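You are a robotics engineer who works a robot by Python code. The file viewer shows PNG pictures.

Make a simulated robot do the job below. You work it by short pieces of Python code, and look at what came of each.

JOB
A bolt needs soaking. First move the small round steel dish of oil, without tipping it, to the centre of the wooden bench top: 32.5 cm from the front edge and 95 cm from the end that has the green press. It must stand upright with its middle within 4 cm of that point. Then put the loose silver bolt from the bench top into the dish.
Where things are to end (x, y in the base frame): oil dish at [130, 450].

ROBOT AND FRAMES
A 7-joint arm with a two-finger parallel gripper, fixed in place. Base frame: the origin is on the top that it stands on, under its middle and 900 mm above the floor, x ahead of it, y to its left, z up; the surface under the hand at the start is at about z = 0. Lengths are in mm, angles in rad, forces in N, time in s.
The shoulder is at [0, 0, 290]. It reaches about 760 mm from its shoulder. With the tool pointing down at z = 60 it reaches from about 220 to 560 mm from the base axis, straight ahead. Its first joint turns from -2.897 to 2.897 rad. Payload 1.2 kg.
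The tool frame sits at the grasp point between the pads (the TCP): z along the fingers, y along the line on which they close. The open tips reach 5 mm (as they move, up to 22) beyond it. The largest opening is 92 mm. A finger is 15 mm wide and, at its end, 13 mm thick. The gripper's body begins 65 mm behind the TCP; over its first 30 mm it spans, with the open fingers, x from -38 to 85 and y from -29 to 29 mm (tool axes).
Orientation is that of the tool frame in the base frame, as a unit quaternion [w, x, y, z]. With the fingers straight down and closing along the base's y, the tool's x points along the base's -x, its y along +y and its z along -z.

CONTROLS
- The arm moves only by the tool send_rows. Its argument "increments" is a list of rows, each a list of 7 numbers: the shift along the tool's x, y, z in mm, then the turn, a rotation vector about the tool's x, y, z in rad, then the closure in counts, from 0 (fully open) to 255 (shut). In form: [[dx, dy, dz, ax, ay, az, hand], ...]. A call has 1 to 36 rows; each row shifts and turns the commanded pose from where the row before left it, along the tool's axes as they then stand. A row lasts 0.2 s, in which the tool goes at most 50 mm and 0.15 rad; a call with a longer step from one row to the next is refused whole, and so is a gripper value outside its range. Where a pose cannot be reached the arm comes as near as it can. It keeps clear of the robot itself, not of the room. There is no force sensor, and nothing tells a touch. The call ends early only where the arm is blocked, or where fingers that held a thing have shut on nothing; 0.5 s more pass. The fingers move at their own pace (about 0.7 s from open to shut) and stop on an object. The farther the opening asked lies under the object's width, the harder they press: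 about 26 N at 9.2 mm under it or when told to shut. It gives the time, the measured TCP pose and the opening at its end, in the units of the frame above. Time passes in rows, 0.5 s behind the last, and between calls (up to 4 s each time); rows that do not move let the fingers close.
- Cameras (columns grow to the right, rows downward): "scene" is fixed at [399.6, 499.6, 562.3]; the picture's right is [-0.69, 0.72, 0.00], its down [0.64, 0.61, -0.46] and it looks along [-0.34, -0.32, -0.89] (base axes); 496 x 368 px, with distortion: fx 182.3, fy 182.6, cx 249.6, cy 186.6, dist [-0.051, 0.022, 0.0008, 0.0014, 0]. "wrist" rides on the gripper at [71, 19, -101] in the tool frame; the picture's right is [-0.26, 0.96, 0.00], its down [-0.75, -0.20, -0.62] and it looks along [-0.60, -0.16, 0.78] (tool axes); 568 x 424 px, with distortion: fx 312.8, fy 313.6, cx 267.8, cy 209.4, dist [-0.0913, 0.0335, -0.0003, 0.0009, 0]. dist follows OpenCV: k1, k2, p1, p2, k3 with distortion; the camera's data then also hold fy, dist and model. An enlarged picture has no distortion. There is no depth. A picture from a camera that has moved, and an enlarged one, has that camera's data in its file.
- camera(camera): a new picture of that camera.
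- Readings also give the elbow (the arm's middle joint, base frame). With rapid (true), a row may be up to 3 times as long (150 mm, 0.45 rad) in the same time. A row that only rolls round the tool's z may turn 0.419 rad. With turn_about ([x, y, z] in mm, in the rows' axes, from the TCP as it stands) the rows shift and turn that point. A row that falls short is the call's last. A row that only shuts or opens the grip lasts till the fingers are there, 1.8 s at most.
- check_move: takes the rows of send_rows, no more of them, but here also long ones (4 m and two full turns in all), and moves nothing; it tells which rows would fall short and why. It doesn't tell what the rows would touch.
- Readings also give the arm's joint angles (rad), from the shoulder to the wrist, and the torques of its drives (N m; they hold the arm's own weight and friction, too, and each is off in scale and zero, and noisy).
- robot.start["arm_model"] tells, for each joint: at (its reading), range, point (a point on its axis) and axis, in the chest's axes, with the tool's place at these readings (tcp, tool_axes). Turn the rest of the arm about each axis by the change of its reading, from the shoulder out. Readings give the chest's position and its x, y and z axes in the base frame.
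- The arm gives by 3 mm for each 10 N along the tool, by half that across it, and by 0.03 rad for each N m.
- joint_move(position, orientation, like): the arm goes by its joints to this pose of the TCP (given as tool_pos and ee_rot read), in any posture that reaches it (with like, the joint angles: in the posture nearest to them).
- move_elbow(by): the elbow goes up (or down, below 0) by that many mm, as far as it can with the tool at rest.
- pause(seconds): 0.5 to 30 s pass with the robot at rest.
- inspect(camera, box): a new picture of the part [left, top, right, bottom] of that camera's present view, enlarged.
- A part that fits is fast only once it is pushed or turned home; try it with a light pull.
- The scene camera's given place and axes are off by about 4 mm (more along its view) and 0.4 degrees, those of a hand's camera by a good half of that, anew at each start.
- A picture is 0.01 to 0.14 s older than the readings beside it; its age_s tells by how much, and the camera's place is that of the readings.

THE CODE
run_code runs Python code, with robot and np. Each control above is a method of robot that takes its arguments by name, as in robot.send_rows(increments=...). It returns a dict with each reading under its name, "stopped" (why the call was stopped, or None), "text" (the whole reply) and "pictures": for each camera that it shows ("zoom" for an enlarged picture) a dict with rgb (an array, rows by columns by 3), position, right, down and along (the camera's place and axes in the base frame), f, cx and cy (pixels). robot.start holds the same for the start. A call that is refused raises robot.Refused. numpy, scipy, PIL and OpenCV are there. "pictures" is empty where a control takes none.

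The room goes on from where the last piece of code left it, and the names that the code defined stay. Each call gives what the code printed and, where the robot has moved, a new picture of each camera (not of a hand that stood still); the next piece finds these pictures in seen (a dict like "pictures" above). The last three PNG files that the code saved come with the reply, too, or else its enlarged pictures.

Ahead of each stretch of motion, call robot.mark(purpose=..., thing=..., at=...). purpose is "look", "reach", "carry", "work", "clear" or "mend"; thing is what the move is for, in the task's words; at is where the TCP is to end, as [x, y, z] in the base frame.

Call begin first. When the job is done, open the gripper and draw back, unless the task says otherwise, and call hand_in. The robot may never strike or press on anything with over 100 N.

Request:
begin()

```text
The code runs in /workdir/runs/start0.
time_s: 0.0
tool_pos: [-88.6, 321.6, 237.2]
ee_rot: [0.0, 0.0, 1.0, 0.001]
width: 92.2
joint angles: [-1.091, 0.374, 1.007, 1.946, 0.532, 0.918, 1.628]
joint torques: [0.02, -5.3, 1.09, -3.3, -0.06, 0.03, -0.05]
elbow: [33.3, 119.4, 551.7]
chest position: [-0.2, -0.4, 289.9]
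chest axes: [[1.0, -0.0002, 0.0], [0.0002, 1.0, 0.0], [0.0, 0.0, 1.0]]
at 0 s; pictures: scene, wrist
```

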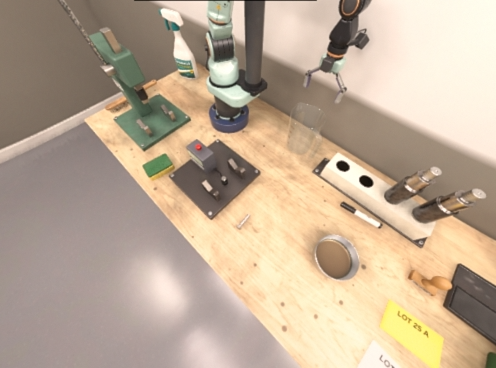

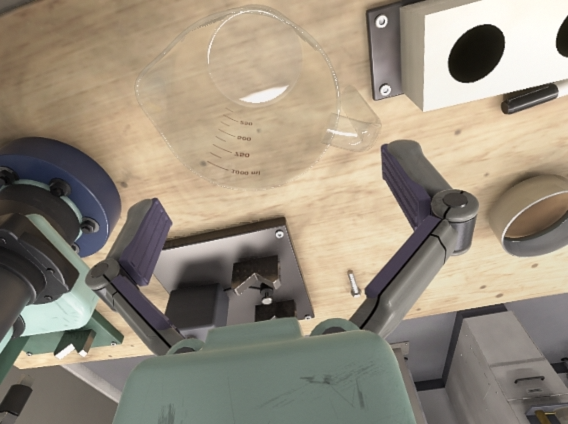

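```python
print(robot.start.keys())
for k,v in robot.start.items():
    if k!='pictures': print(k, v)
for k,p in robot.start['pictures'].items():
    print(k,{a:b for a,b in p.items() if a!='rgb'})
r=robot.inspect(camera='scene',box=[295,215,379,299])
z1=r['pictures']['zoom']; print({a:b for a,b in z1.items() if a!='rgb'}, z1['rgb'].shape)
r=robot.inspect(camera='scene',box=[205,185,289,260])
z2=r['pictures']['zoom']
r=robot.inspect(camera='wrist',box=[468,160,568,270])
z3=r['pictures']['zoom']
```

```text
dict_keys(['stopped', 'text', 'time_s', 'tool_pos', 'ee_rot', 'width', 'joint angles', 'joint torques', 'elbow', 'chest position', 'chest axes', 'pictures', 'arm_model'])
stopped None
text time_s: 0.0
tool_pos: [-88.6, 321.6, 237.2]
ee_rot: [0.0, 0.0, 1.0, 0.001]
width: 92.2
joint angles: [-1.091, 0.374, 1.007, 1.946, 0.532, 0.918, 1.628]
joint torques: [0.02, -5.3, 1.09, -3.3, -0.06, 0.03, -0.05]
elbow: [33.3, 119.4, 551.7]
chest position: [-0.2, -0.4, 289.9]
chest axes: [[1.0, -0.0002, 0.0], [0.0002, 1.0, 0.0], [0.0, 0.0, 1.0]]
time_s 0.0
tool_pos [-88.6, 321.6, 237.2]
ee_rot [0.0, 0.0, 1.0, 0.001]
width 92.2
joint angles [-1.091, 0.374, 1.007, 1.946, 0.532, 0.918, 1.628]
joint torques [0.02, -5.3, 1.09, -3.3, -0.06, 0.03, -0.05]
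elbow [33.3, 119.4, 551.7]
chest position [-0.2, -0.4, 289.9]
chest axes [[1.0, -0.0002, 0.0], [0.0002, 1.0, 0.0], [0.0, 0.0, 1.0]]
arm_model {'at': [-1.09013, 0.3728, 1.00793, 1.94657, 0.53198, 0.91874, 1.62804], 'range': [[-2.86234, 2.86234], [-1.46608, 2.05949], [-2.56563, 2.56563], [0.03491, 2.56563], [-1.46608, 1.46608], [-2.00713, 2.00713], [-3.00197, 3.00197]], 'point': [[0.0, 0.0, -100.0], [0.0, 0.0, 0.0], [14.7, 28.1, 81.1], [33.2, 118.6, 264.3], [-85.6, 278.3, 175.3], [-88.1, 321.1, 142.5], [-88.1, 321.2, 72.5]], 'axis': [[0.0, 0.0, -1.0], [-0.8867, 0.4624, 0.0], [0.1684, 0.3229, 0.9313], [-0.8374, -0.4516, 0.308], [0.0342, -0.6056, -0.795], [-0.9984, -0.0569, 0.0003], [-0.0003, 0.0002, -1.0]], 'slides': [False, False, False, False, False, False, False], 'tcp': [-88.2, 321.2, -53.5], 'tool_axes': [[-1.0, 0.0003, 0.0003], [0.0003, 1.0, 0.0002], [-0.0003, 0.0002, -1.0]]}
scene {'position': array([399.6, 499.6, 562.3]), 'right': array([-0.6916,  0.7223,  0.    ]), 'down': array([ 0.6399,  0.6126, -0.4639]), 'along': array([-0.3351, -0.3208, -0.8859]), 'f': 182.3, 'cx': 249.6, 'cy': 186.6, 'fy': 182.6, 'dist': array([-0.051 ,  0.022 ,  0.0008,  0.0014,  0.    ]), 'model': 'radial', 'age_s': 0.11}
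wrist {'position': array([-160. ,  340.7,  337.7]), 'right': array([ 0.2633,  0.9647, -0.001 ]), 'down': array([ 0.7534, -0.205 ,  0.6247]), 'along': array([ 0.6026, -0.1653, -0.7808]), 'f': 312.8, 'cx': 267.8, 'cy': 209.4, 'fy': 313.6, 'dist': array([-0.0913,  0.0335, -0.0003,  0.0009,  0.    ]), 'model': 'radial', 'age_s': 0.121}
{'position': array([399.6, 499.6, 562.3]), 'right': array([-0.6916,  0.7223,  0.    ]), 'down': array([ 0.6399,  0.6126, -0.4639]), 'along': array([-0.3351, -0.3208, -0.8859]), 'f': 776.4, 'cx': -131.2, 'cy': -121.2, 'age_s': 0.11} (369, 496, 3)
at 0 s; pictures: 002_zoom.png, 003_zoom.png, 004_zoom.png
```

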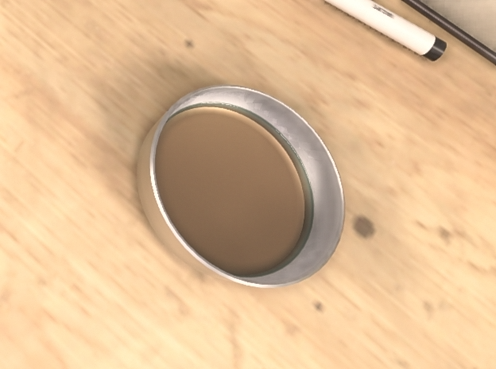

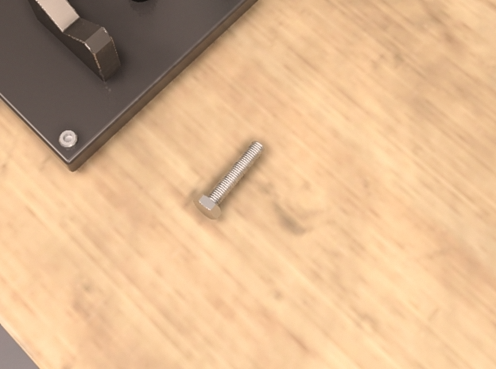

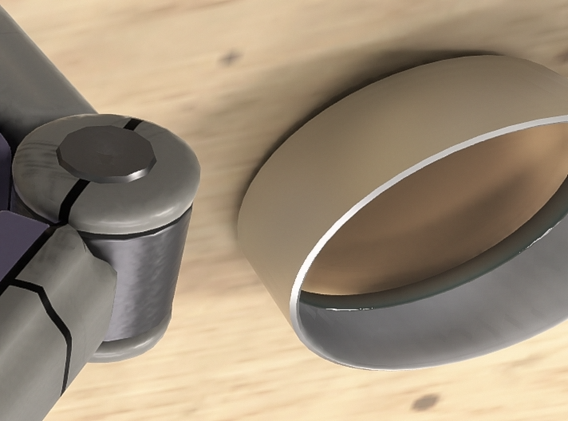

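```python
import cv2
from PIL import Image, ImageDraw
from scipy.spatial.transform import Rotation as R
from scipy.optimize import least_squares
def ray(p,u,v):
    if 'dist' in p:
        K=np.array([[p['f'],0,p['cx']],[0,p['fy'],p['cy']],[0,0,1]])
        x,y=cv2.undistortPoints(np.array([[[u,v]]],float),K,np.array(p['dist']))[0,0]
    else:
        x=(u-p['cx'])/p['f']; y=(v-p['cy'])/p['f']
    d=p['right']*x+p['down']*y+p['along']
    return d/np.linalg.norm(d)
def onz(p,u,v,z=0):
    d=ray(p,u,v); return p['position']+d*(z-p['position'][2])/d[2]
def proj(p,P):
    P=np.atleast_2d(np.array(P,float))-p['position']
    c=np.stack([P@p['right'],P@p['down'],P@p['along']],1)
    if 'dist' in p:
        K=np.array([[p['f'],0,p['cx']],[0,p['fy'],p['cy']],[0,0,1]])
        return cv2.projectPoints(c,np.zeros(3),np.zeros(3),K,np.array(p['dist']))[0][:,0]
    return np.stack([p['cx']+p['f']*c[:,0]/c[:,2],p['cy']+p['f']*c[:,1]/c[:,2]],1)
def tri(obs):
    A=np.zeros((3,3));b=np.zeros(3)
    for p,u,v in obs:
        d=ray(p,u,v);M=np.eye(3)-np.outer(d,d);A+=M;b+=M@p['position']
    X=np.linalg.solve(A,b)
    return X,[np.linalg.norm(np.cross(X-p['position'],ray(p,u,v))) for p,u,v in obs]
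S=robot.start['pictures']['scene'];W=robot.start['pictures']['wrist']
np.set_printoptions(precision=1,suppress=True)
for n,(u,v) in dict(corner=(85,121),edge1=(200,254),edge2=(297,366),dish=(336,258),bolt=(243,222),jug=(300,146),plate1=(211,218),plate2=(260,173),plate3=(170,177),pen1=(342,204),pen2=(381,226),note=(388,300),note2=(380,325),rack=(313,171),rack2=(421,247),stamp=(412,275)).items():
    print(n,onz(S,u,v))
print('target px',proj(S,[130,450,0]))
zs=robot.inspect(camera='scene',box=[305,227,369,287])['pictures']['zoom']
zw=robot.inspect(camera='wrist',box=[480,165,568,265])['pictures']['zoom']
zb=robot.inspect(camera='wrist',box=[325,255,385,310])['pictures']['zoom']
```

```text
corner [ 457.2 -465.1    0. ]
edge1 [449.4 344.9   0. ]
edge2 [452.2 702.8   0. ]
dish [182.2 641.    0. ]
bolt [292.6 368.2   0. ]
jug [-82.4 314.7   0. ]
plate1 [354.5 285.    0. ]
plate2 [120.7 284.8   0. ]
plate3 [357.9  60.6   0. ]
pen1 [ 20.3 564.8   0. ]
pen2 [ -0.3 695.7   0. ]
note [177.9 800.    0. ]
note2 [244.2 808.5   0. ]
rack [-20.4 419.1   0. ]
rack2 [-23.5 813.8   0. ]
stamp [ 72.6 823.4   0. ]
target px [[294.9 204.1]]
at 0 s; pictures: 005_zoom.png, 006_zoom.png, 007_zoom.png
```

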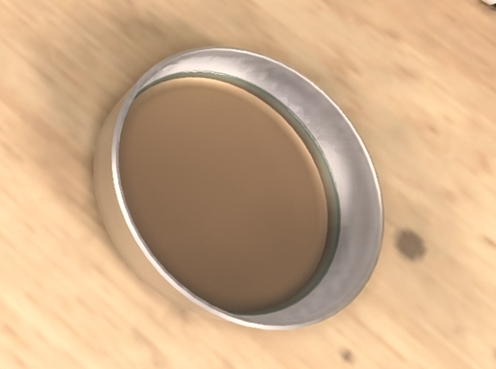

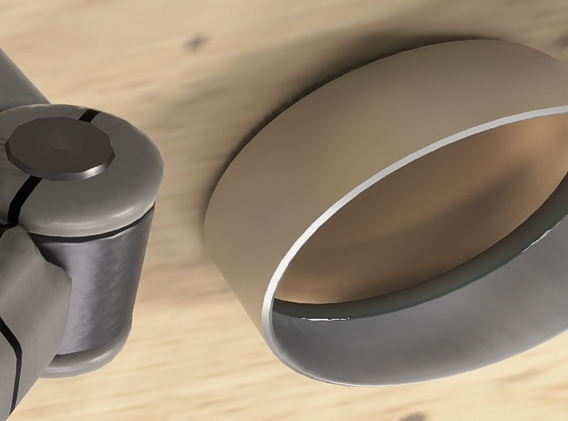

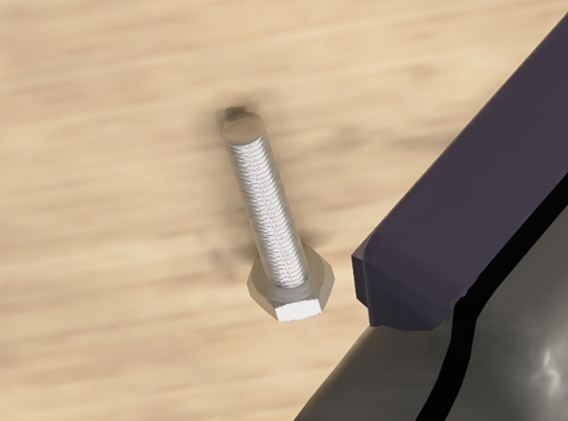

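```python
ps=[(215,47),(383,225),(280,330),(112,160),(330,93),(160,62),(125,100),(150,265),(200,307),(350,297),(368,155)]
pw=[(262,310),(290,250),(340,201),(400,161),(480,124),(560,106),(380,386),(300,372),(480,370),(560,339)]
pb=[(204,230),(230,165),(290,112),(370,66),(440,44),(480,39)]
def res(q):
    x,y,h,r=q
    out=[np.hypot(*(onz(zs,u,v,h)[:2]-[x,y]))-r for u,v in ps]
    out+=[np.hypot(*(onz(zw,u,v,h)[:2]-[x,y]))-r for u,v in pw]
    return out
s=least_squares(res,[190,630,35,50]);print(s.x,np.array(s.fun))
print([onz(zw,u,v,0) for u,v in pb],[np.hypot(*(onz(zw,u,v,0)[:2]-s.x[:2])) for u,v in pb])
def circ(x,y,z,r,n=100):
    t=np.linspace(0,2*np.pi,n);return np.stack([x+r*np.cos(t),y+r*np.sin(t),z+0*t],1)
def overlay(p,curves,name,sc=2):
    im=Image.fromarray(p['rgb']).resize((p['rgb'].shape[1]*sc,p['rgb'].shape[0]*sc),Image.LANCZOS);d=ImageDraw.Draw(im)
    for c,col in curves:
        uv=(proj(p,c)+0.5)*sc-0.5;d.line([tuple(a) for a in uv],fill=col,width=1)
    im.save(name)
x,y,h,r=s.x
cs=[(circ(x,y,h,r),'red'),(circ(x,y,0,r),'blue')]
overlay(zs,cs,'a.png');overlay(zw,cs,'b.png')
print('bolt tip',tri([(z2,259,145),(zb,242,128)]),'head',tri([(z2,209,207),(zb,292,287)]))
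print('knot',tri([(z1,364,227),(z3,425,403)]), tri([(z1,189,44),(z3,228,58)]))
```

```text
[193.9 630.3  44.1  59.5] [-0.3 -0.9 -0.   0.3  1.   0.3  0.4  1.2  0.3 -1.9 -1.4 -0.5 -0.4 -0.4
 -0.   1.1  1.2 -1.4 -1.5  0.6  2.4]
[array([205.4, 578.2,   0. ]), array([175.9, 581.6,   0. ]), array([157. , 596.5,   0. ]), array([143.9, 617.4,   0. ]), array([140.6, 636.7,   0. ]), array([141.8, 648.3,   0. ])] [np.float64(53.32939436221806), np.float64(51.90073801852482), np.float64(49.988210264919445), np.float64(51.58649821319015), np.float64(53.68906672800987), np.float64(55.102219272021095)]
bolt tip (array([262.4, 366. ,   1.8]), [np.float64(0.15738164514566397), np.float64(0.15738164514577516)]) head (array([315.1, 371.8,   7.2]), [np.float64(1.0877133827977208), np.float64(1.087713382797669)])
knot (array([211.2, 633.8,  97.6]), [np.float64(41.063434028412196), np.float64(41.06343402841215)]) (array([121.6, 561.9,  -2.4]), [np.float64(0.7376078202249177), np.float64(0.7376078202248182)])
at 0 s; pictures: a.png, b.png
```

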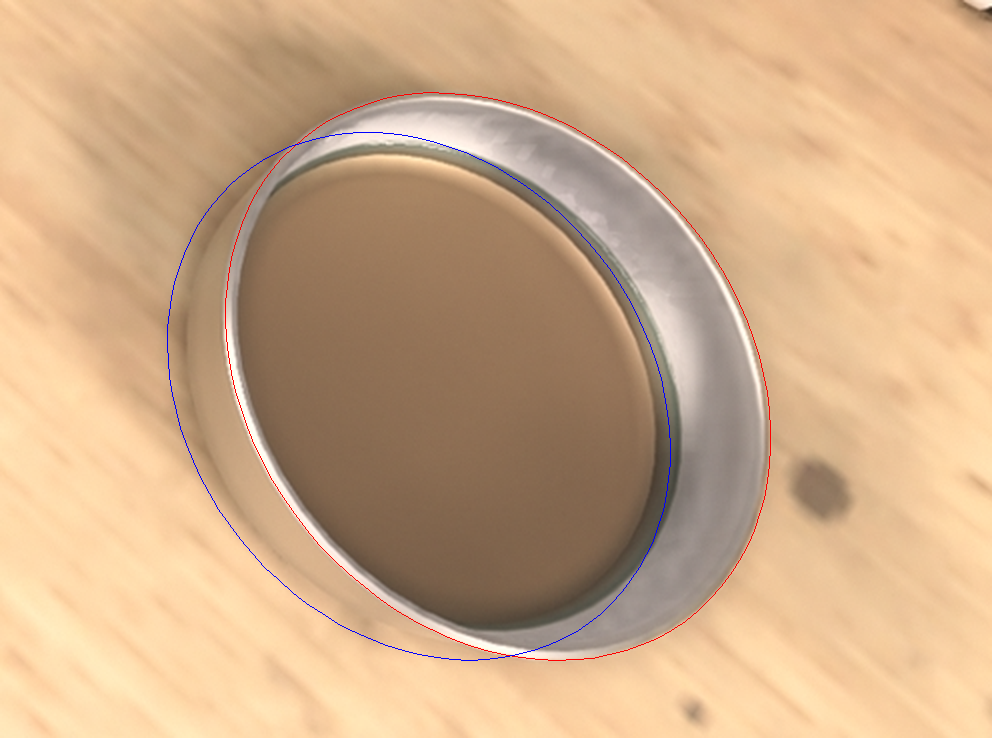

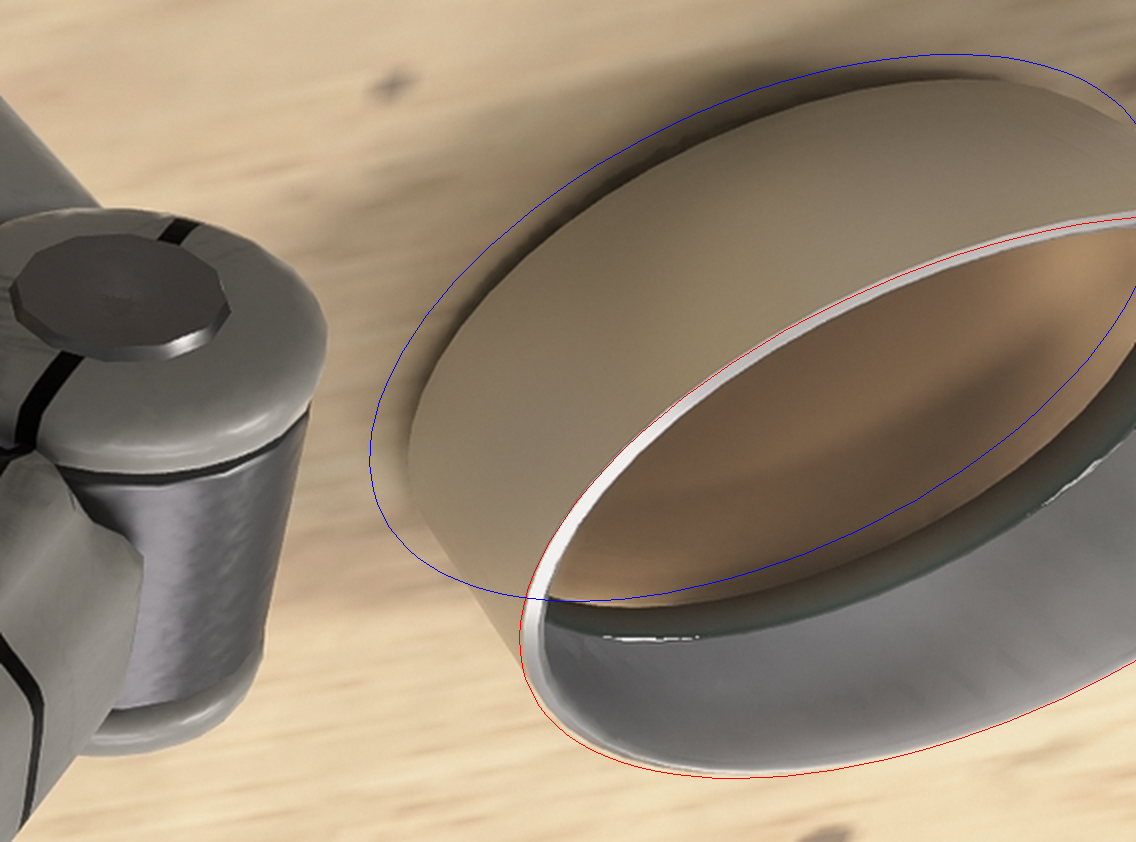

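```python
x,y,h,r=s.x
# base outline
pbs=[(94,165),(100,215),(120,255),(150,290),(100,130)]
def res2(q):
    x,y,h,r,rb=q
    out=list(res([x,y,h,r]))
    out+=[np.hypot(*(onz(zw,u,v,0)[:2]-[x,y]))-rb for u,v in pb]
    out+=[np.hypot(*(onz(zs,u,v,0)[:2]-[x,y]))-rb for u,v in pbs]
    return out
s2=least_squares(res2,[190,630,35,50,50]);print(s2.x,np.array(s2.fun))
po=[(340,222),(200,72),(250,83),(300,122),(330,175),(325,272),(290,305)]
for zz in (10,14,18,22,26):
    print(zz,np.array([np.hypot(*(onz(zs,u,v,zz)[:2]-[x,y])) for u,v in po]),np.array([np.hypot(*(onz(zw,u,v,zz)[:2]-[x,y])) for u,v in [(320,320),(400,308),(480,275),(550,228)]]))
zj=robot.inspect(camera='scene',box=[255,55,375,160])['pictures']['zoom']
jb=onz(S,300,146)
overlay(zj,[(circ(jb[0],jb[1],zz,55),c) for zz,c in ((0,'blue'),(120,'green'),(160,'red'))],'a.png')
Image.fromarray(S['rgb']).resize((1488,1104),Image.LANCZOS).save('b.png')
```

```text
[194.6 630.8  43.6  59.5  54. ] [ 0.5 -0.8 -1.   0.   1.8  0.9  0.6  0.4 -0.7 -2.4 -0.9 -0.5 -0.3 -0.3
  0.1  1.3  1.4 -1.5 -1.6  0.5  2.3 -0.4 -1.4 -3.2 -1.6  0.3  1.6  0.5
  0.7  0.5  1.3  1.7]
10 [56.9 54.6 56.1 56.4 56.1 55.6 54.5] [60.2 62.4 63.4 64.1]
14 [55.  53.7 54.6 54.3 53.9 54.2 53.8] [55.9 56.6 57.1 58.2]
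18 [53.  52.8 53.  52.2 51.8 52.8 53.2] [52.  50.9 50.7 52.4]
22 [51.1 52.1 51.5 50.2 49.6 51.4 52.6] [48.6 45.3 44.3 46.6]
26 [49.2 51.3 50.  48.1 47.5 50.1 52.1] [45.8 40.  38.  41.1]
at 0 s; pictures: a.png, b.png
```

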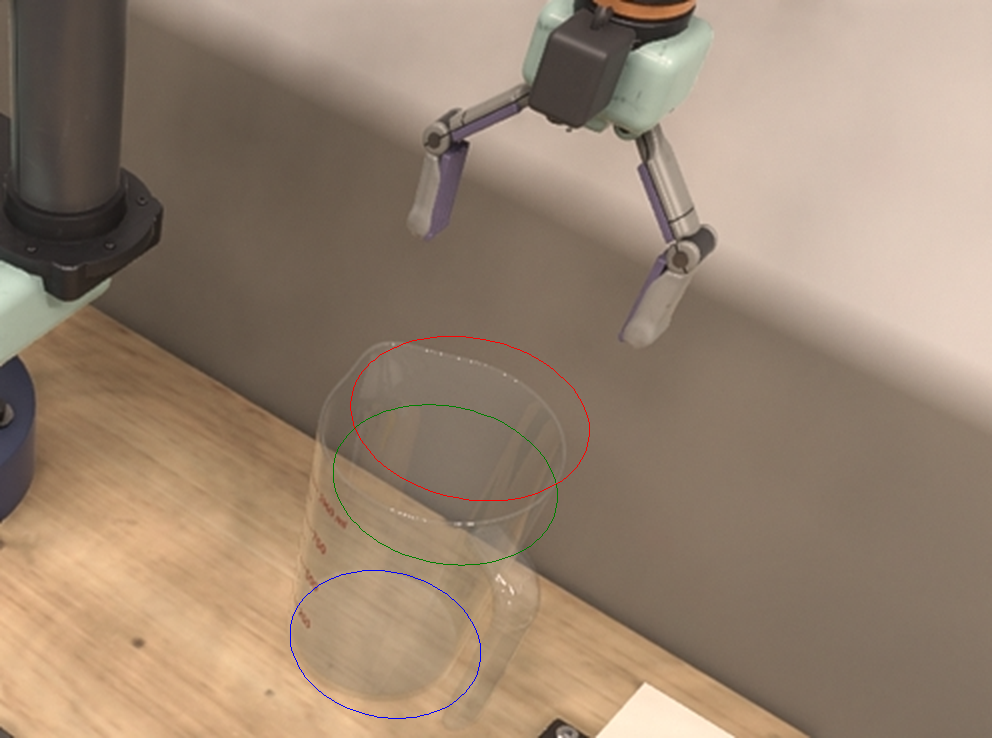

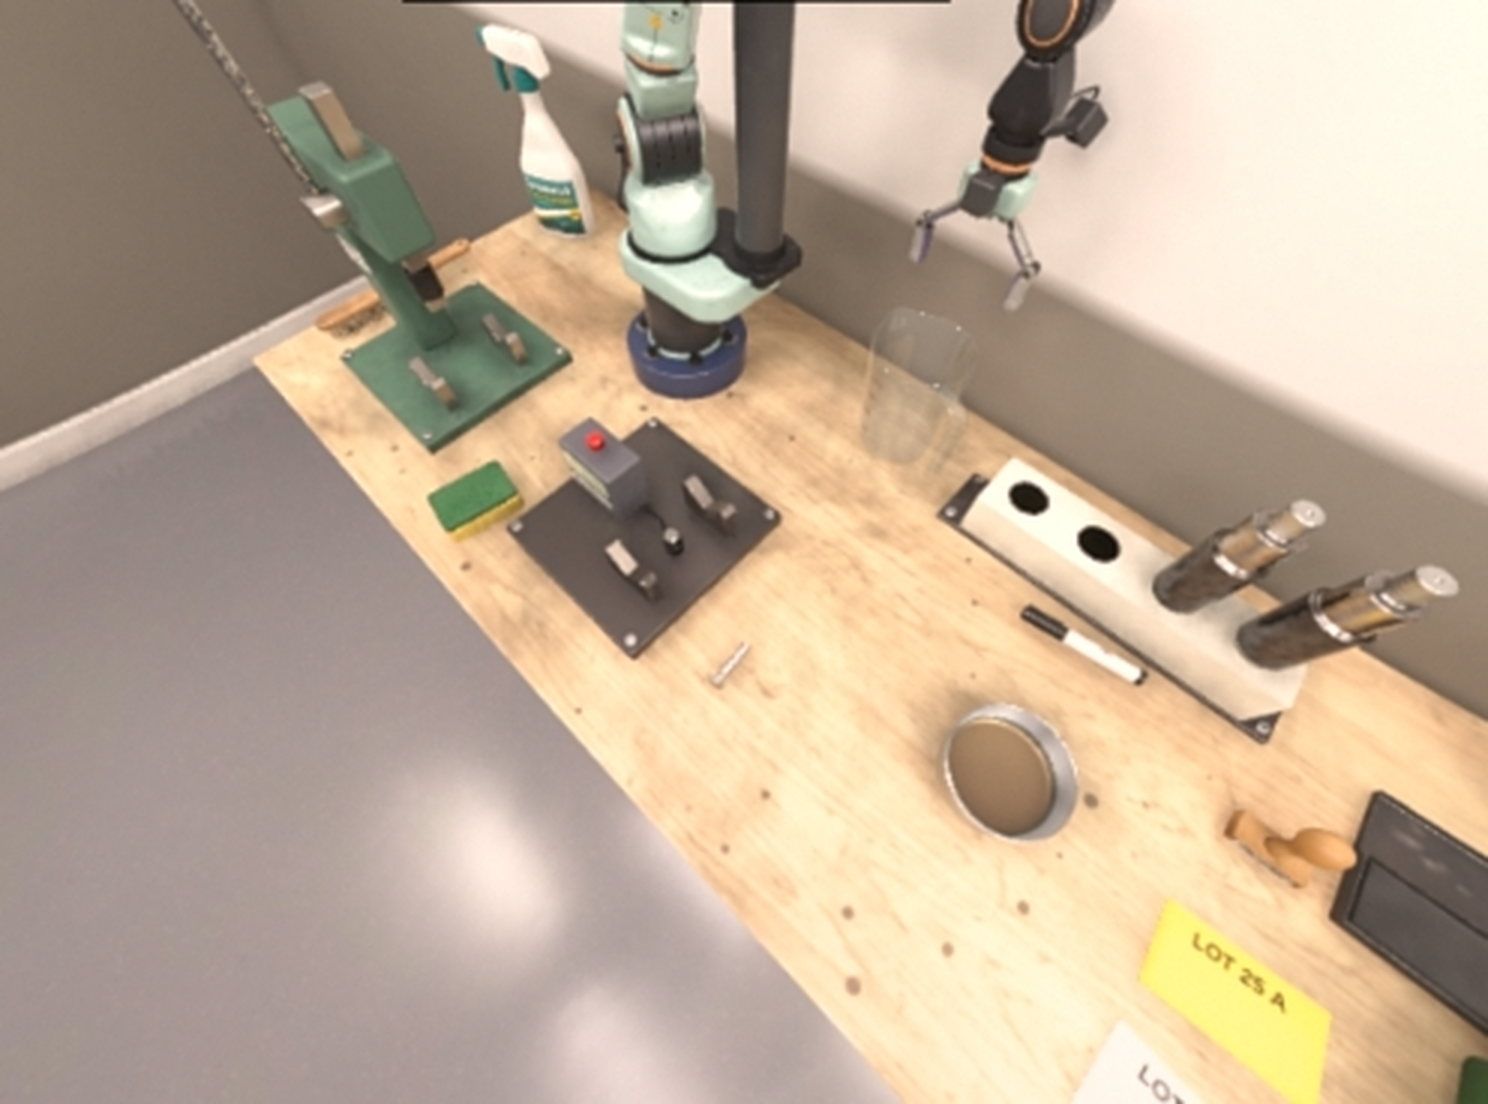

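```python
def q2R(q): return R.from_quat([q[1],q[2],q[3],q[0]])
def R2q(r):
    q=r.as_quat();return [q[3],q[0],q[1],q[2]]
def rimpose(c,al,th,fl=7,rr=58.5,h=44,tipz=24):
    al,th,fl=np.radians([al,th,fl])
    n=np.array([np.cos(al),np.sin(al),0]);Z=np.array([0,0,1.])
    t=np.array([np.sin(al),-np.cos(al),0])
    u=np.sin(fl)*n+np.cos(fl)*Z;m=np.cos(fl)*n-np.sin(fl)*Z
    z=-np.cos(th)*u+np.sin(th)*t;y=-m;x=np.cross(y,z)
    zm=(h+tipz)/2
    mid=np.array([c[0],c[1],h])+rr*n-u*(h-zm)/u[2]   # middle of the contact patch
    tip=mid+z*(tipz-zm)/z[2]
    return tip-22*z,R.from_matrix(np.stack([x,y,z],1)),u
def rows_from(p0,R0,poses):
    rows=[];p=np.array(p0,float);Q=R0
    for P,Rr,g in poses:
        rows.append([*Q.inv().apply(P-p),*(Q.inv()*Rr).as_rotvec(),float(g)]);p=np.array(P);Q=Rr
    return [[float(a) for a in r] for r in rows]
am=robot.start['arm_model']
def fk(q):
    T=np.eye(4);pts=[]
    for i in range(7):
        a=np.array(am['axis'][i]);a=a/np.linalg.norm(a);p=np.array(am['point'][i])
        pts.append((T@[*p,1])[:3]+[0,0,290])
        M=np.eye(4);M[:3,:3]=R.from_rotvec(a*(q[i]-am['at'][i])).as_matrix();M[:3,3]=p-M[:3,:3]@p;T=T@M
    return (T@[*am['tcp'],1])[:3]+[0,0,290],pts
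p0=np.array(robot.start['tool_pos']);R0=q2R(robot.start['ee_rot'])
C=np.array([194.3,630.5])
for al,th in ((198,25),(198,30),(198,35),(190,35),(210,35),(198,40)):
    P,Rg,u=rimpose(C,al,th)
    pre=P+u*35-Rg.apply([0,0,20])
    wr=P-Rg.apply([0,0,196])
    r=robot.check_move(increments=rows_from(p0,R0,[(pre,Rg,155),(P,Rg,155),(P+[0,0,15],Rg,155),(P+[130-C[0],450-C[1],15],Rg,155)]))
    print(al,th,P,wr,np.linalg.norm(wr-[0,0,290]),r['text'])
zc=robot.inspect(camera='scene',box=[60,95,130,150])['pictures']['zoom']
```

```text
198 25 [140.1 608.1  43.8] [145.1 522.6 220.1] 546.8474376072585 every row is in reach
198 30 [140.4 607.5  42.9] [151.  507.9 211.4] 535.7081165899708 every row is in reach
198 35 [140.6 607.2  41.9] [156.8 494.2 201.2] 526.0517130878163 every row is in reach
190 35 [137.9 614.9  41.9] [138.2 500.8 201.2] 527.0328201715038 every row is in reach
210 35 [146.6 596.6  41.9] [185.9 489.4 201.2] 531.0088117862396 every row is in reach
198 40 [140.8 607.1  40.7] [162.3 481.7 189.8] 518.0739789170221 every row is in reach
at 0 s; pictures: scene, wrist, 015_zoom.png
```

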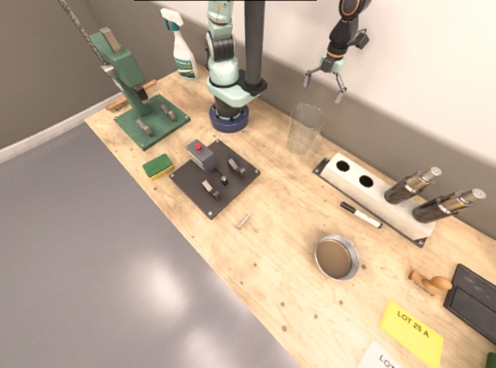

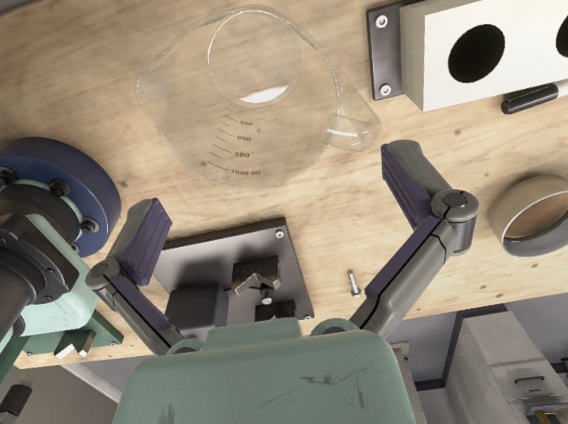

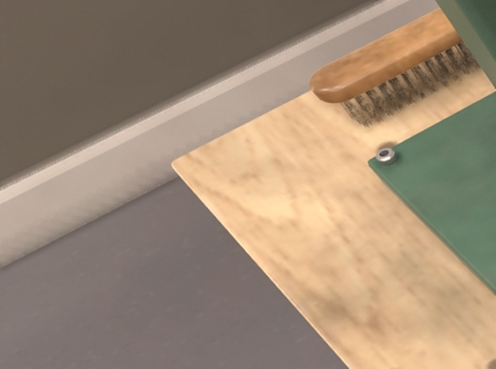

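```python
print('corner',onz(zc,171,163))
from scipy.spatial.transform import Slerp
from math import comb
def bez(cp,t):
    n=len(cp)-1;return sum(comb(n,i)*t**i*(1-t)**(n-i)*np.array(c,float) for i,c in enumerate(cp))
def ss(t):
    t=np.clip(t,0,1);return t*t*(3-2*t)
def mj(t):
    t=np.clip(t,0,1);return t**3*(10-15*t+6*t*t)
cmd={'p':p0.copy(),'R':R0,'g':0}
def plan(cps,R1,g1,N,ease=ss,rw=(0,1),gw=(0,1)):
    cp=[cmd['p']]+list(cps)
    tt=np.linspace(0,1,400);pts=np.array([bez(cp,t) for t in tt]);L=np.r_[0,np.cumsum(np.linalg.norm(np.diff(pts,axis=0),axis=1))]
    sl=Slerp([0,1],R.concatenate([cmd['R'],R1]));out=[]
    for i in range(1,N+1):
        t=i/N
        P=bez(cp,np.interp(ease(t)*L[-1],L,tt)) if L[-1]>0 else cmd['p']
        out.append((P,sl(float(ss((t-rw[0])/(rw[1]-rw[0])))),round(cmd['g']+(g1-cmd['g'])*float(np.clip((t-gw[0])/(gw[1]-gw[0]),0,1)))))
    return out
def go(poses,check=True):
    rows=rows_from(cmd['p'],cmd['R'],poses)
    a=np.array(rows);print('max step',np.linalg.norm(a[:,:3],axis=1).max().round(1),np.linalg.norm(a[:,3:6],axis=1).max().round(3))
    if check:
        c=robot.check_move(increments=rows)
        if 'every row is in reach' not in c['text']:
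            print('NOT SENT',c['text']);return None
    r=robot.send_rows(increments=rows)
    cmd.update(p=np.array(poses[-1][0]),R=poses[-1][1],g=poses[-1][2])
    print(r['text']);print('stopped',r['stopped'],'err',np.array(r['tool_pos'])-cmd['p'],np.degrees((q2R(r['ee_rot'])*cmd['R'].inv()).as_rotvec()))
    return r
P,Rg,u=rimpose(C,198,28)
pre=P+u*25-Rg.apply([0,0,28])
print(P,pre)
robot.mark(purpose='reach',thing='oil dish',at=[float(a) for a in P])
r=go(plan([p0+[90,90,0],pre+(pre-P)*1.6,pre],Rg,150,17,gw=(0.25,0.8)))
```

```text
corner [ 456.2 -477.9    0. ]
[140.3 607.7  43.3] [138.6 593.3  92.6]
max step 35.2 0.116
time_s: 4.0
tool_pos: [140.5, 592.7, 91.7]
ee_rot: [-0.162, 0.556, 0.793, 0.19]
width: 37.4
joint angles: [-1.025, 1.246, 0.733, 0.948, 0.497, 0.475, 2.0]
joint torques: [0.65, -11.75, 2.13, -3.32, -0.59, -0.2, 0.01]
elbow: [126.5, 253.1, 361.0]
joints allow a turn about the tool's z of: [2.094, -2.967]
chest position: [-0.2, -0.4, 289.9]
chest axes: [[1.0, 0.0, 0.0], [0.0, 1.0, 0.0], [0.0, 0.0, 1.0]]
stopped None err [ 1.9 -0.6 -0.9] [0.1 0.1 0.2]
at 4 s; pictures: scene, wrist
```

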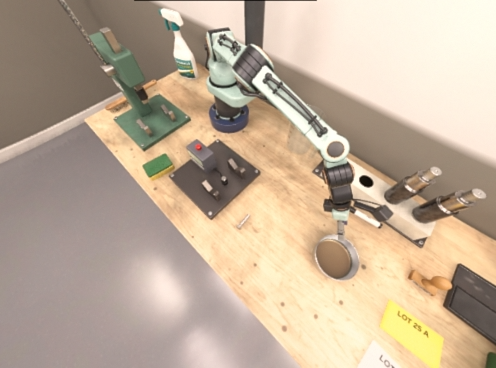

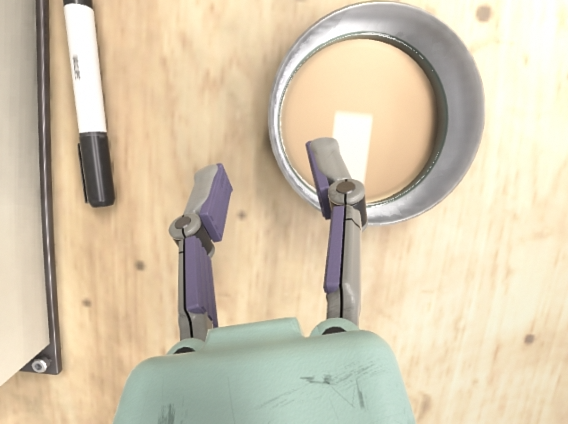

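```python
W1=seen['wrist'];S1=seen['scene'];r1=r
zw1=robot.inspect(camera='wrist',box=[250,0,500,235])['pictures']['zoom']
zs1=robot.inspect(camera='scene',box=[295,190,395,285])['pictures']['zoom']
zf=robot.inspect(camera='wrist',box=[160,120,380,270])['pictures']['zoom']
cs=[(circ(*C,44,59.5),'red'),(circ(*C,16,53.5),'blue')]
overlay(zw1,cs,'a.png')
def pads(r,ext,L=38):
    Pm=np.array(r['tool_pos']);Rm=q2R(r['ee_rot']);w=r['width']/2
    return [(Pm+Rm.apply([[7.5,sg*w,ext-L],[7.5,sg*w,ext],[-7.5,sg*w,ext],[-7.5,sg*w,ext-L],[7.5,sg*w,ext-L]]),'lime') for sg in (1,-1)]
overlay(zs1,cs+pads(r1,19.5),'b.png');overlay(zf,pads(r1,19.5),'c.png')
```

```text
at 4 s; pictures: a.png, b.png, c.png
```

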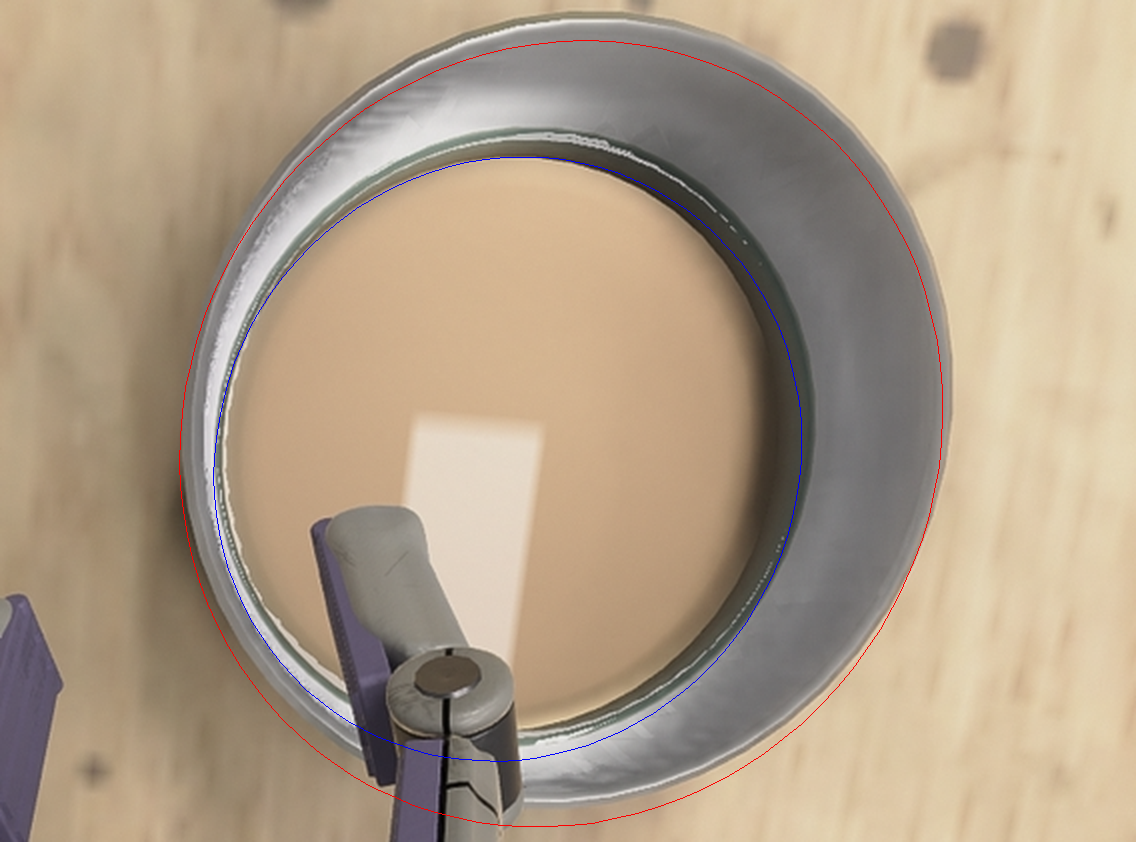

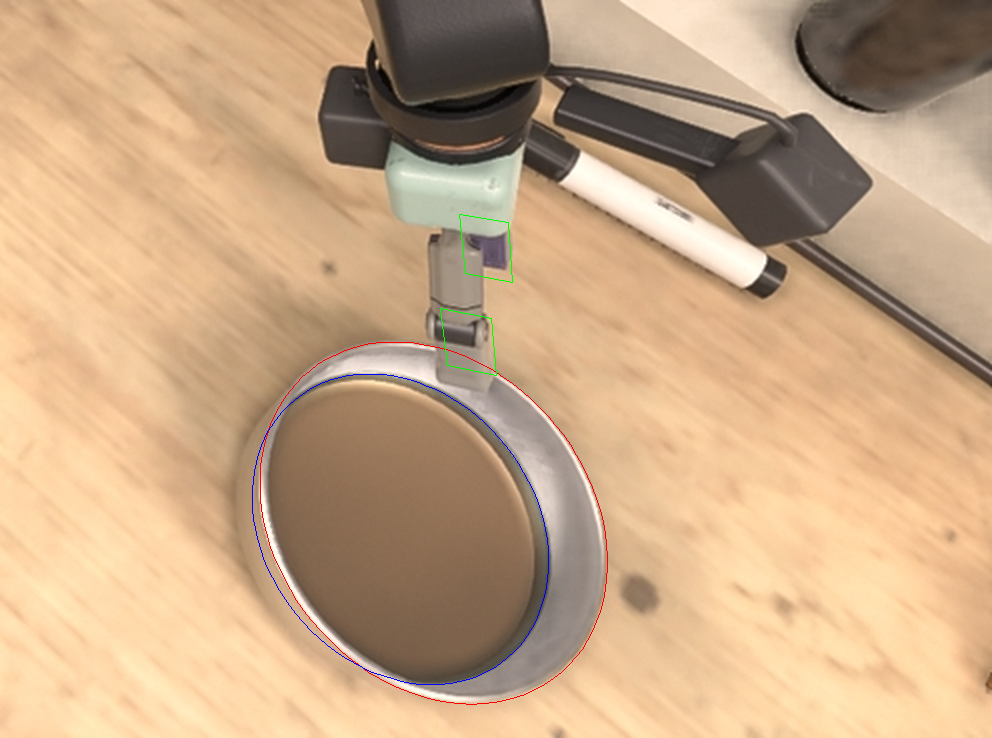

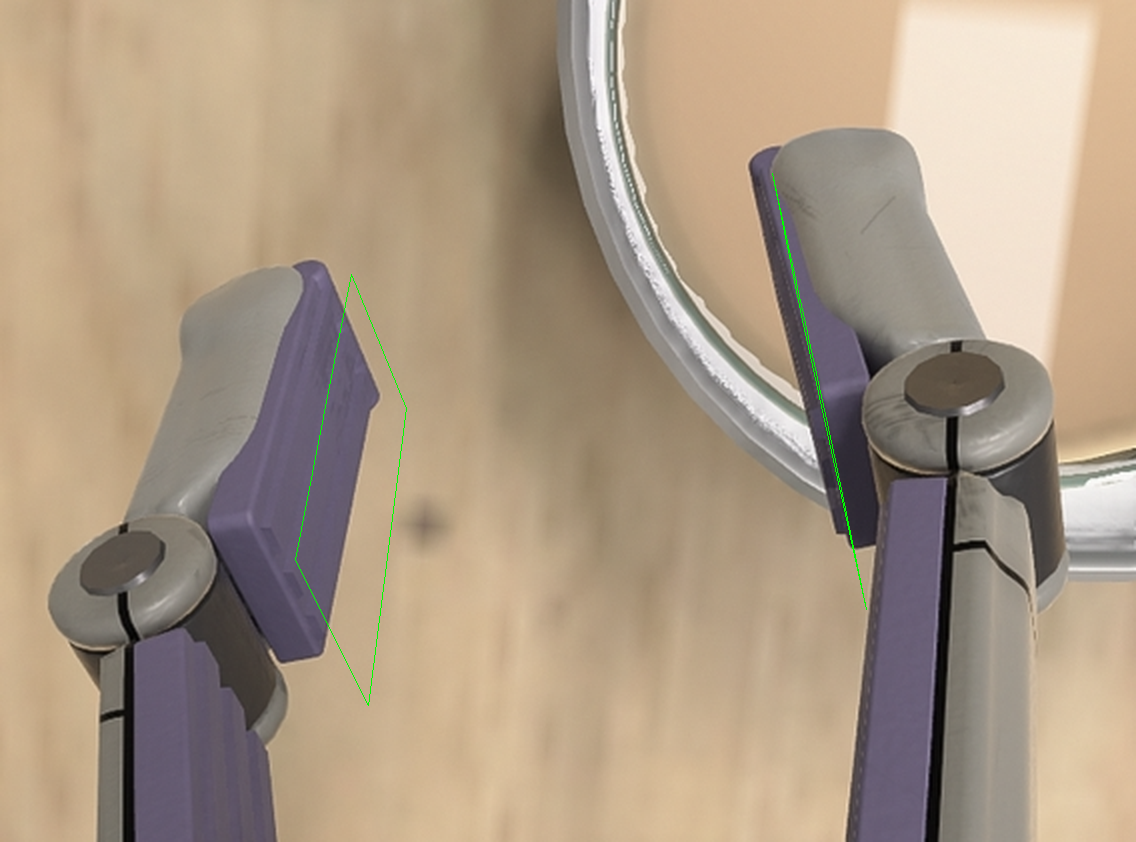

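```python
h2=lambda L:[((u+0.5)/2-0.5,(v+0.5)/2-0.5) for u,v in L]
Pm=np.array(r1['tool_pos']);Rm=q2R(r1['ee_rot'])
obs=h2([(325,263),(379,398),(749,160)]);mod=np.array([[7.5,-18.7,19.5],[-7.5,-18.7,19.5],[7.5,18.7,19.5]])
offs=[]
for (u_,v_),m in zip(obs,mod):
    X=Pm+Rm.apply(m)-zf['position'];d=ray(zf,u_,v_);offs.append(Rm.inv().apply(X-d*(X@d)))
print(offs);camoff=np.mean(offs,0)
def cor(p,r):
    q=dict(p);q['position']=p['position']+q2R(r['ee_rot']).apply(camoff);return q
zw1c=cor(zw1,r1)
pr=h2([(590,11),(953,390),(182,450),(560,806),(300,140),(800,75),(900,200),(900,600),(750,755),(230,630),(330,738),(215,270),(440,43)])
pol=h2([(540,128),(816,420),(700,182),(790,300),(760,620),(640,718),(540,745),(216,470),(300,235),(400,160)])
def fitc(p,pts,z):
    Q=np.array([onz(p,u,v,z)[:2] for u,v in pts])
    s=least_squares(lambda q:np.linalg.norm(Q-q[:2],axis=1)-q[2],[*Q.mean(0),50]);return s.x,np.abs(s.fun).max().round(2)
for z in (38,41,44,47): print(z,fitc(zw1c,pr,z),fitc(zs,ps,z))
for z in (10,13,16,19): print(z,fitc(zw1c,pol,z),fitc(zs,po,z))
print('knots',onz(zw1c,*h2([(957,50)])[0]),onz(z1,364,227),onz(zw1c,*h2([(93,770)])[0]),onz(z1,189,44),onz(cor(z3,robot.start),228,58))
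print(tri([(zw1c,*h2([(93,770)])[0]),(cor(z3,robot.start),228,58)]),tri([(zw1c,*h2([(93,770)])[0]),(z1,189,44)]),tri([(zw1c,*h2([(957,50)])[0]),(z1,364,227)]))
```

```text
[array([-1.6,  1.9, -0.2]), array([-1.6,  2.2, -0.4]), array([-1.4,  1.7, -0.7])]
38 (array([199.1, 633.9,  62.1]), np.float64(0.98)) (array([191.8, 631.1,  60.1]), np.float64(1.56))
41 (array([198.1, 633.4,  61. ]), np.float64(0.96)) (array([193. , 630.3,  59.7]), np.float64(1.55))
44 (array([197.1, 633. ,  60. ]), np.float64(0.94)) (array([194.2, 629.6,  59.4]), np.float64(1.54))
47 (array([196.1, 632.6,  58.9]), np.float64(0.93)) (array([195.4, 628.8,  59. ]), np.float64(1.54))
10 (array([199.5, 633.7,  56.4]), np.float64(1.1)) (array([191.7, 631.7,  54.1]), np.float64(0.57))
13 (array([198.7, 633.3,  55.6]), np.float64(1.08)) (array([192.9, 631. ,  53.8]), np.float64(0.57))
16 (array([197.8, 632.9,  54.7]), np.float64(1.07)) (array([194. , 630.3,  53.5]), np.float64(0.56))
19 (array([196.9, 632.6,  53.9]), np.float64(1.05)) (array([195.1, 629.6,  53.2]), np.float64(0.56))
knots [273.4 713.6   0. ] [148.1 712.7   0. ] [123.9 564.9   0. ] [123.1 561.    0. ] [121.4 563.4   0. ]
(array([123.5, 564.6,  -2.2]), [np.float64(0.2951707442484102), np.float64(0.29517074424838274)]) (array([122.6, 562.7,  -3.5]), [np.float64(1.765148350875159), np.float64(1.7651483508749304)]) (array([202.1, 662.4, 117.3]), [np.float64(5.5211635731234), np.float64(5.5211635731233555)])
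at 4 s; pictures: none, as the robot has not moved
```

```python
C=np.array([196.8,632.8])
P,Rg,u=rimpose(C,198,28,fl=6.5,rr=58.7,tipz=23.5)
Pc=P-np.array([1.7,-0.5,-0.7])
print(P)
robot.mark(purpose='reach',thing='oil dish',at=[float(a) for a in P])
r=go(plan([Pc],Rg,190,7))
r2=r
zw2=robot.inspect(camera='wrist',box=[180,90,400,290])['pictures']['zoom']
overlay(cor(zw2,r2),[(circ(*C,44,59.8),'red'),(circ(*C,16,54.3),'blue')]+pads(r2,21,34),'a.png')
```

```text
[142.6 610.1  42.8]
max step 11.1 0.002
time_s: 5.8
tool_pos: [141.2, 609.8, 42.6]
ee_rot: [-0.162, 0.557, 0.793, 0.188]
width: 23.7
joint angles: [-1.117, 1.424, 0.672, 0.691, 0.454, 0.529, 1.963]
joint torques: [-0.5, -12.22, 1.36, -3.4, -0.57, -0.13, -0.04]
elbow: [110.0, 266.8, 305.0]
joints allow a turn about the tool's z of: [1.571, -2.967]
chest position: [-0.2, -0.4, 289.9]
chest axes: [[1.0, 0.0, 0.0], [0.0, 1.0, 0.0], [0.0, 0.0, 1.0]]
stopped None err [ 0.3 -0.8 -0.9] [ 0.1 -0.2  0.1]
at 6 s; pictures: scene, wrist, a.png
```

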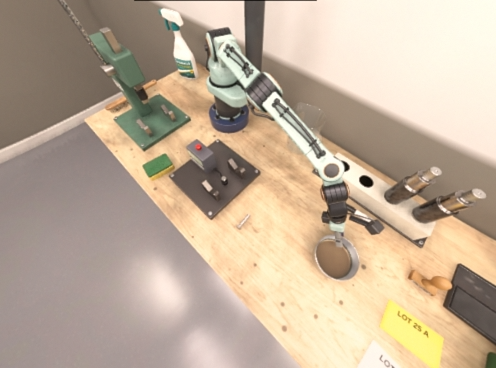

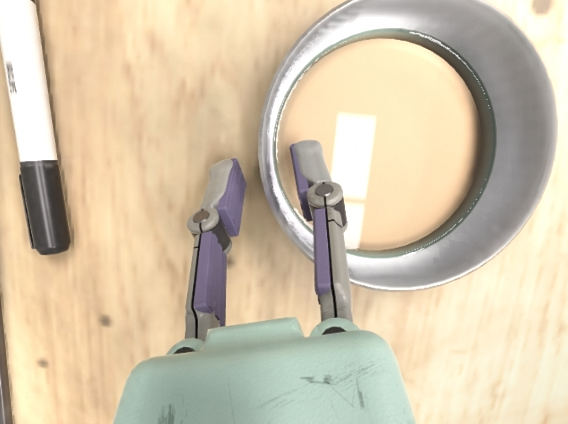

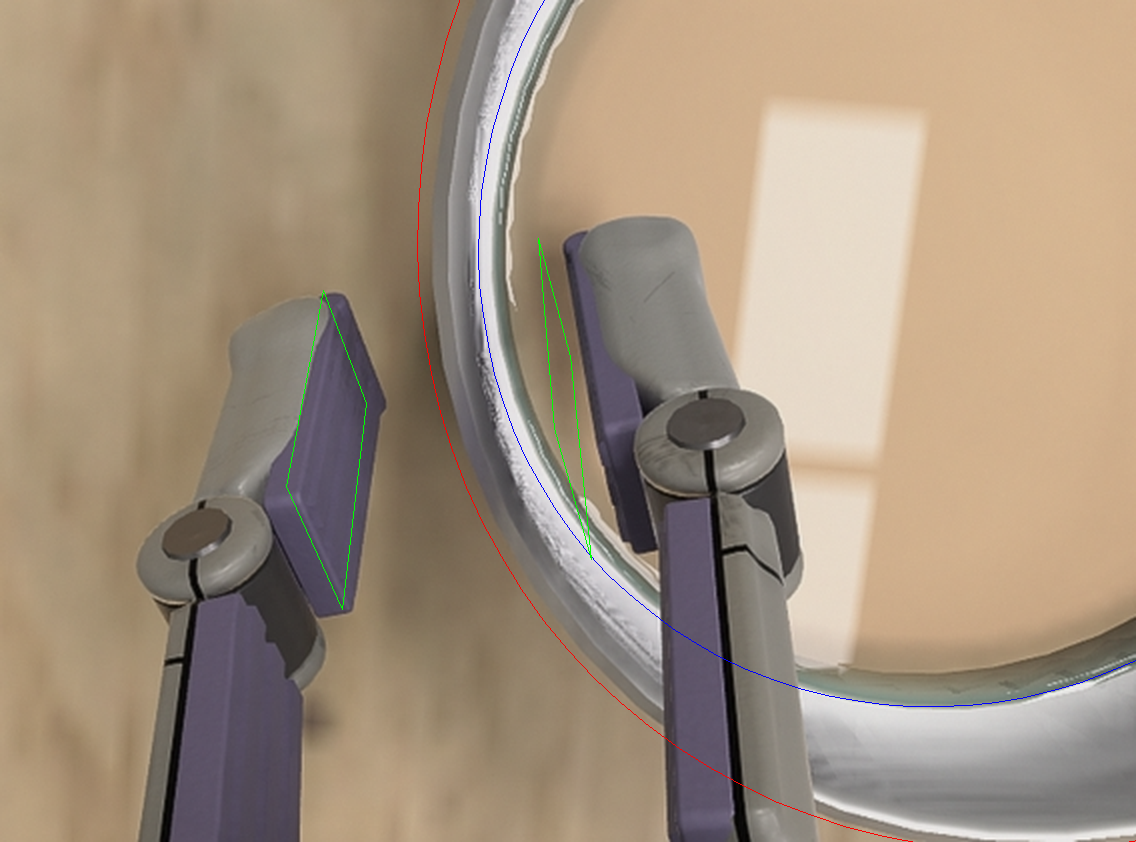

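```python
for rr_,w_ in ((robot.start,W),(r1,W1),(r1,zf),(r2,seen['wrist']),(r2,zw2)):
    print(q2R(rr_['ee_rot']).inv().apply(w_['position']-np.array(rr_['tool_pos'])), fk(rr_['joint angles'])[0]-rr_['tool_pos'])
c=robot.camera(camera='wrist');print(c['text'])
W2=c['pictures']['wrist']
for z in (41,44,47): print(z,fitc(zw1,pr,z),fitc(W2,[(258,150),(557,130),(390,290),(300,37),(510,22),(530,215),(470,270),(290,243),(545,70)],z))
overlay(W2,[(circ(195.7,634,44,59.8),'red'),(circ(195.7,634,16,54.3),'blue')]+pads(r2,21,34),'a.png')
```

```text
[  71.4   19.3 -100.5] [ 0.3 -0.1 -0.9]
[  72.4   17.9 -101.2] [-1.8 -0.4 -0. ]
[  72.4   17.9 -101.2] [-1.8 -0.4 -0. ]
[  71.    19.9 -100.2] [-0.  -0.1  0.2]
[  71.    19.9 -100.2] [-0.  -0.1  0.2]
taken
41 (array([195.8, 634.3,  61. ]), np.float64(0.96)) (array([196.4, 633.8,  60.7]), np.float64(0.79))
44 (array([194.8, 633.9,  60. ]), np.float64(0.94)) (array([195.1, 633.6,  59.2]), np.float64(0.77))
47 (array([193.8, 633.5,  59. ]), np.float64(0.93)) (array([193.8, 633.4,  57.7]), np.float64(0.75))
at 6 s; pictures: a.png
```

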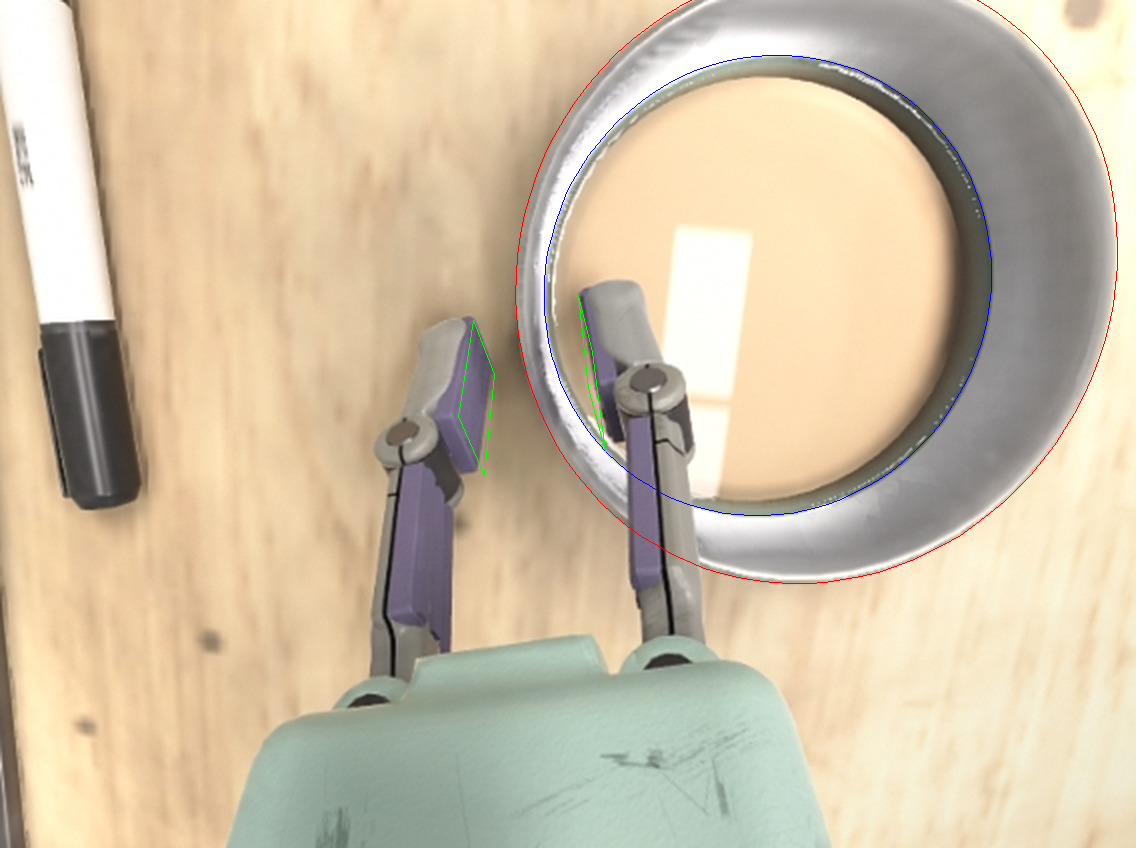

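```python
C=np.array([195.3,633.8])
r=go([(cmd['p'],cmd['R'],255)],check=False);r3=r
W3=robot.camera(camera='wrist')['pictures']['wrist']
overlay(W3,[(circ(*C,43.5,59.6),'red'),(circ(*C,16,54.1),'blue')],'a.png')
zs3=robot.inspect(camera='scene',box=[295,210,385,290])['pictures']['zoom']
overlay(zs3,[(circ(194.2,629.6,44,59.4),'red')],'b.png')
```

```text
max step 0.0 0.0
time_s: 6.5
tool_pos: [140.9, 609.6, 42.6]
ee_rot: [-0.164, 0.558, 0.793, 0.183]
width: 5.2
joint angles: [-1.122, 1.431, 0.668, 0.668, 0.456, 0.553, 1.963]
joint torques: [0.4, -12.52, 1.28, -3.74, -0.5, -0.24, -0.13]
elbow: [109.3, 271.0, 306.8]
joints allow a turn about the tool's z of: [1.571, -2.967]
chest position: [-0.2, -0.4, 289.9]
chest axes: [[1.0, 0.0, 0.0], [0.0, 1.0, 0.0], [0.0, 0.0, 1.0]]
stopped None err [ 0.  -1.  -0.9] [-0.3  0.3  0.2]
at 7 s; pictures: scene, wrist, a.png, b.png
```

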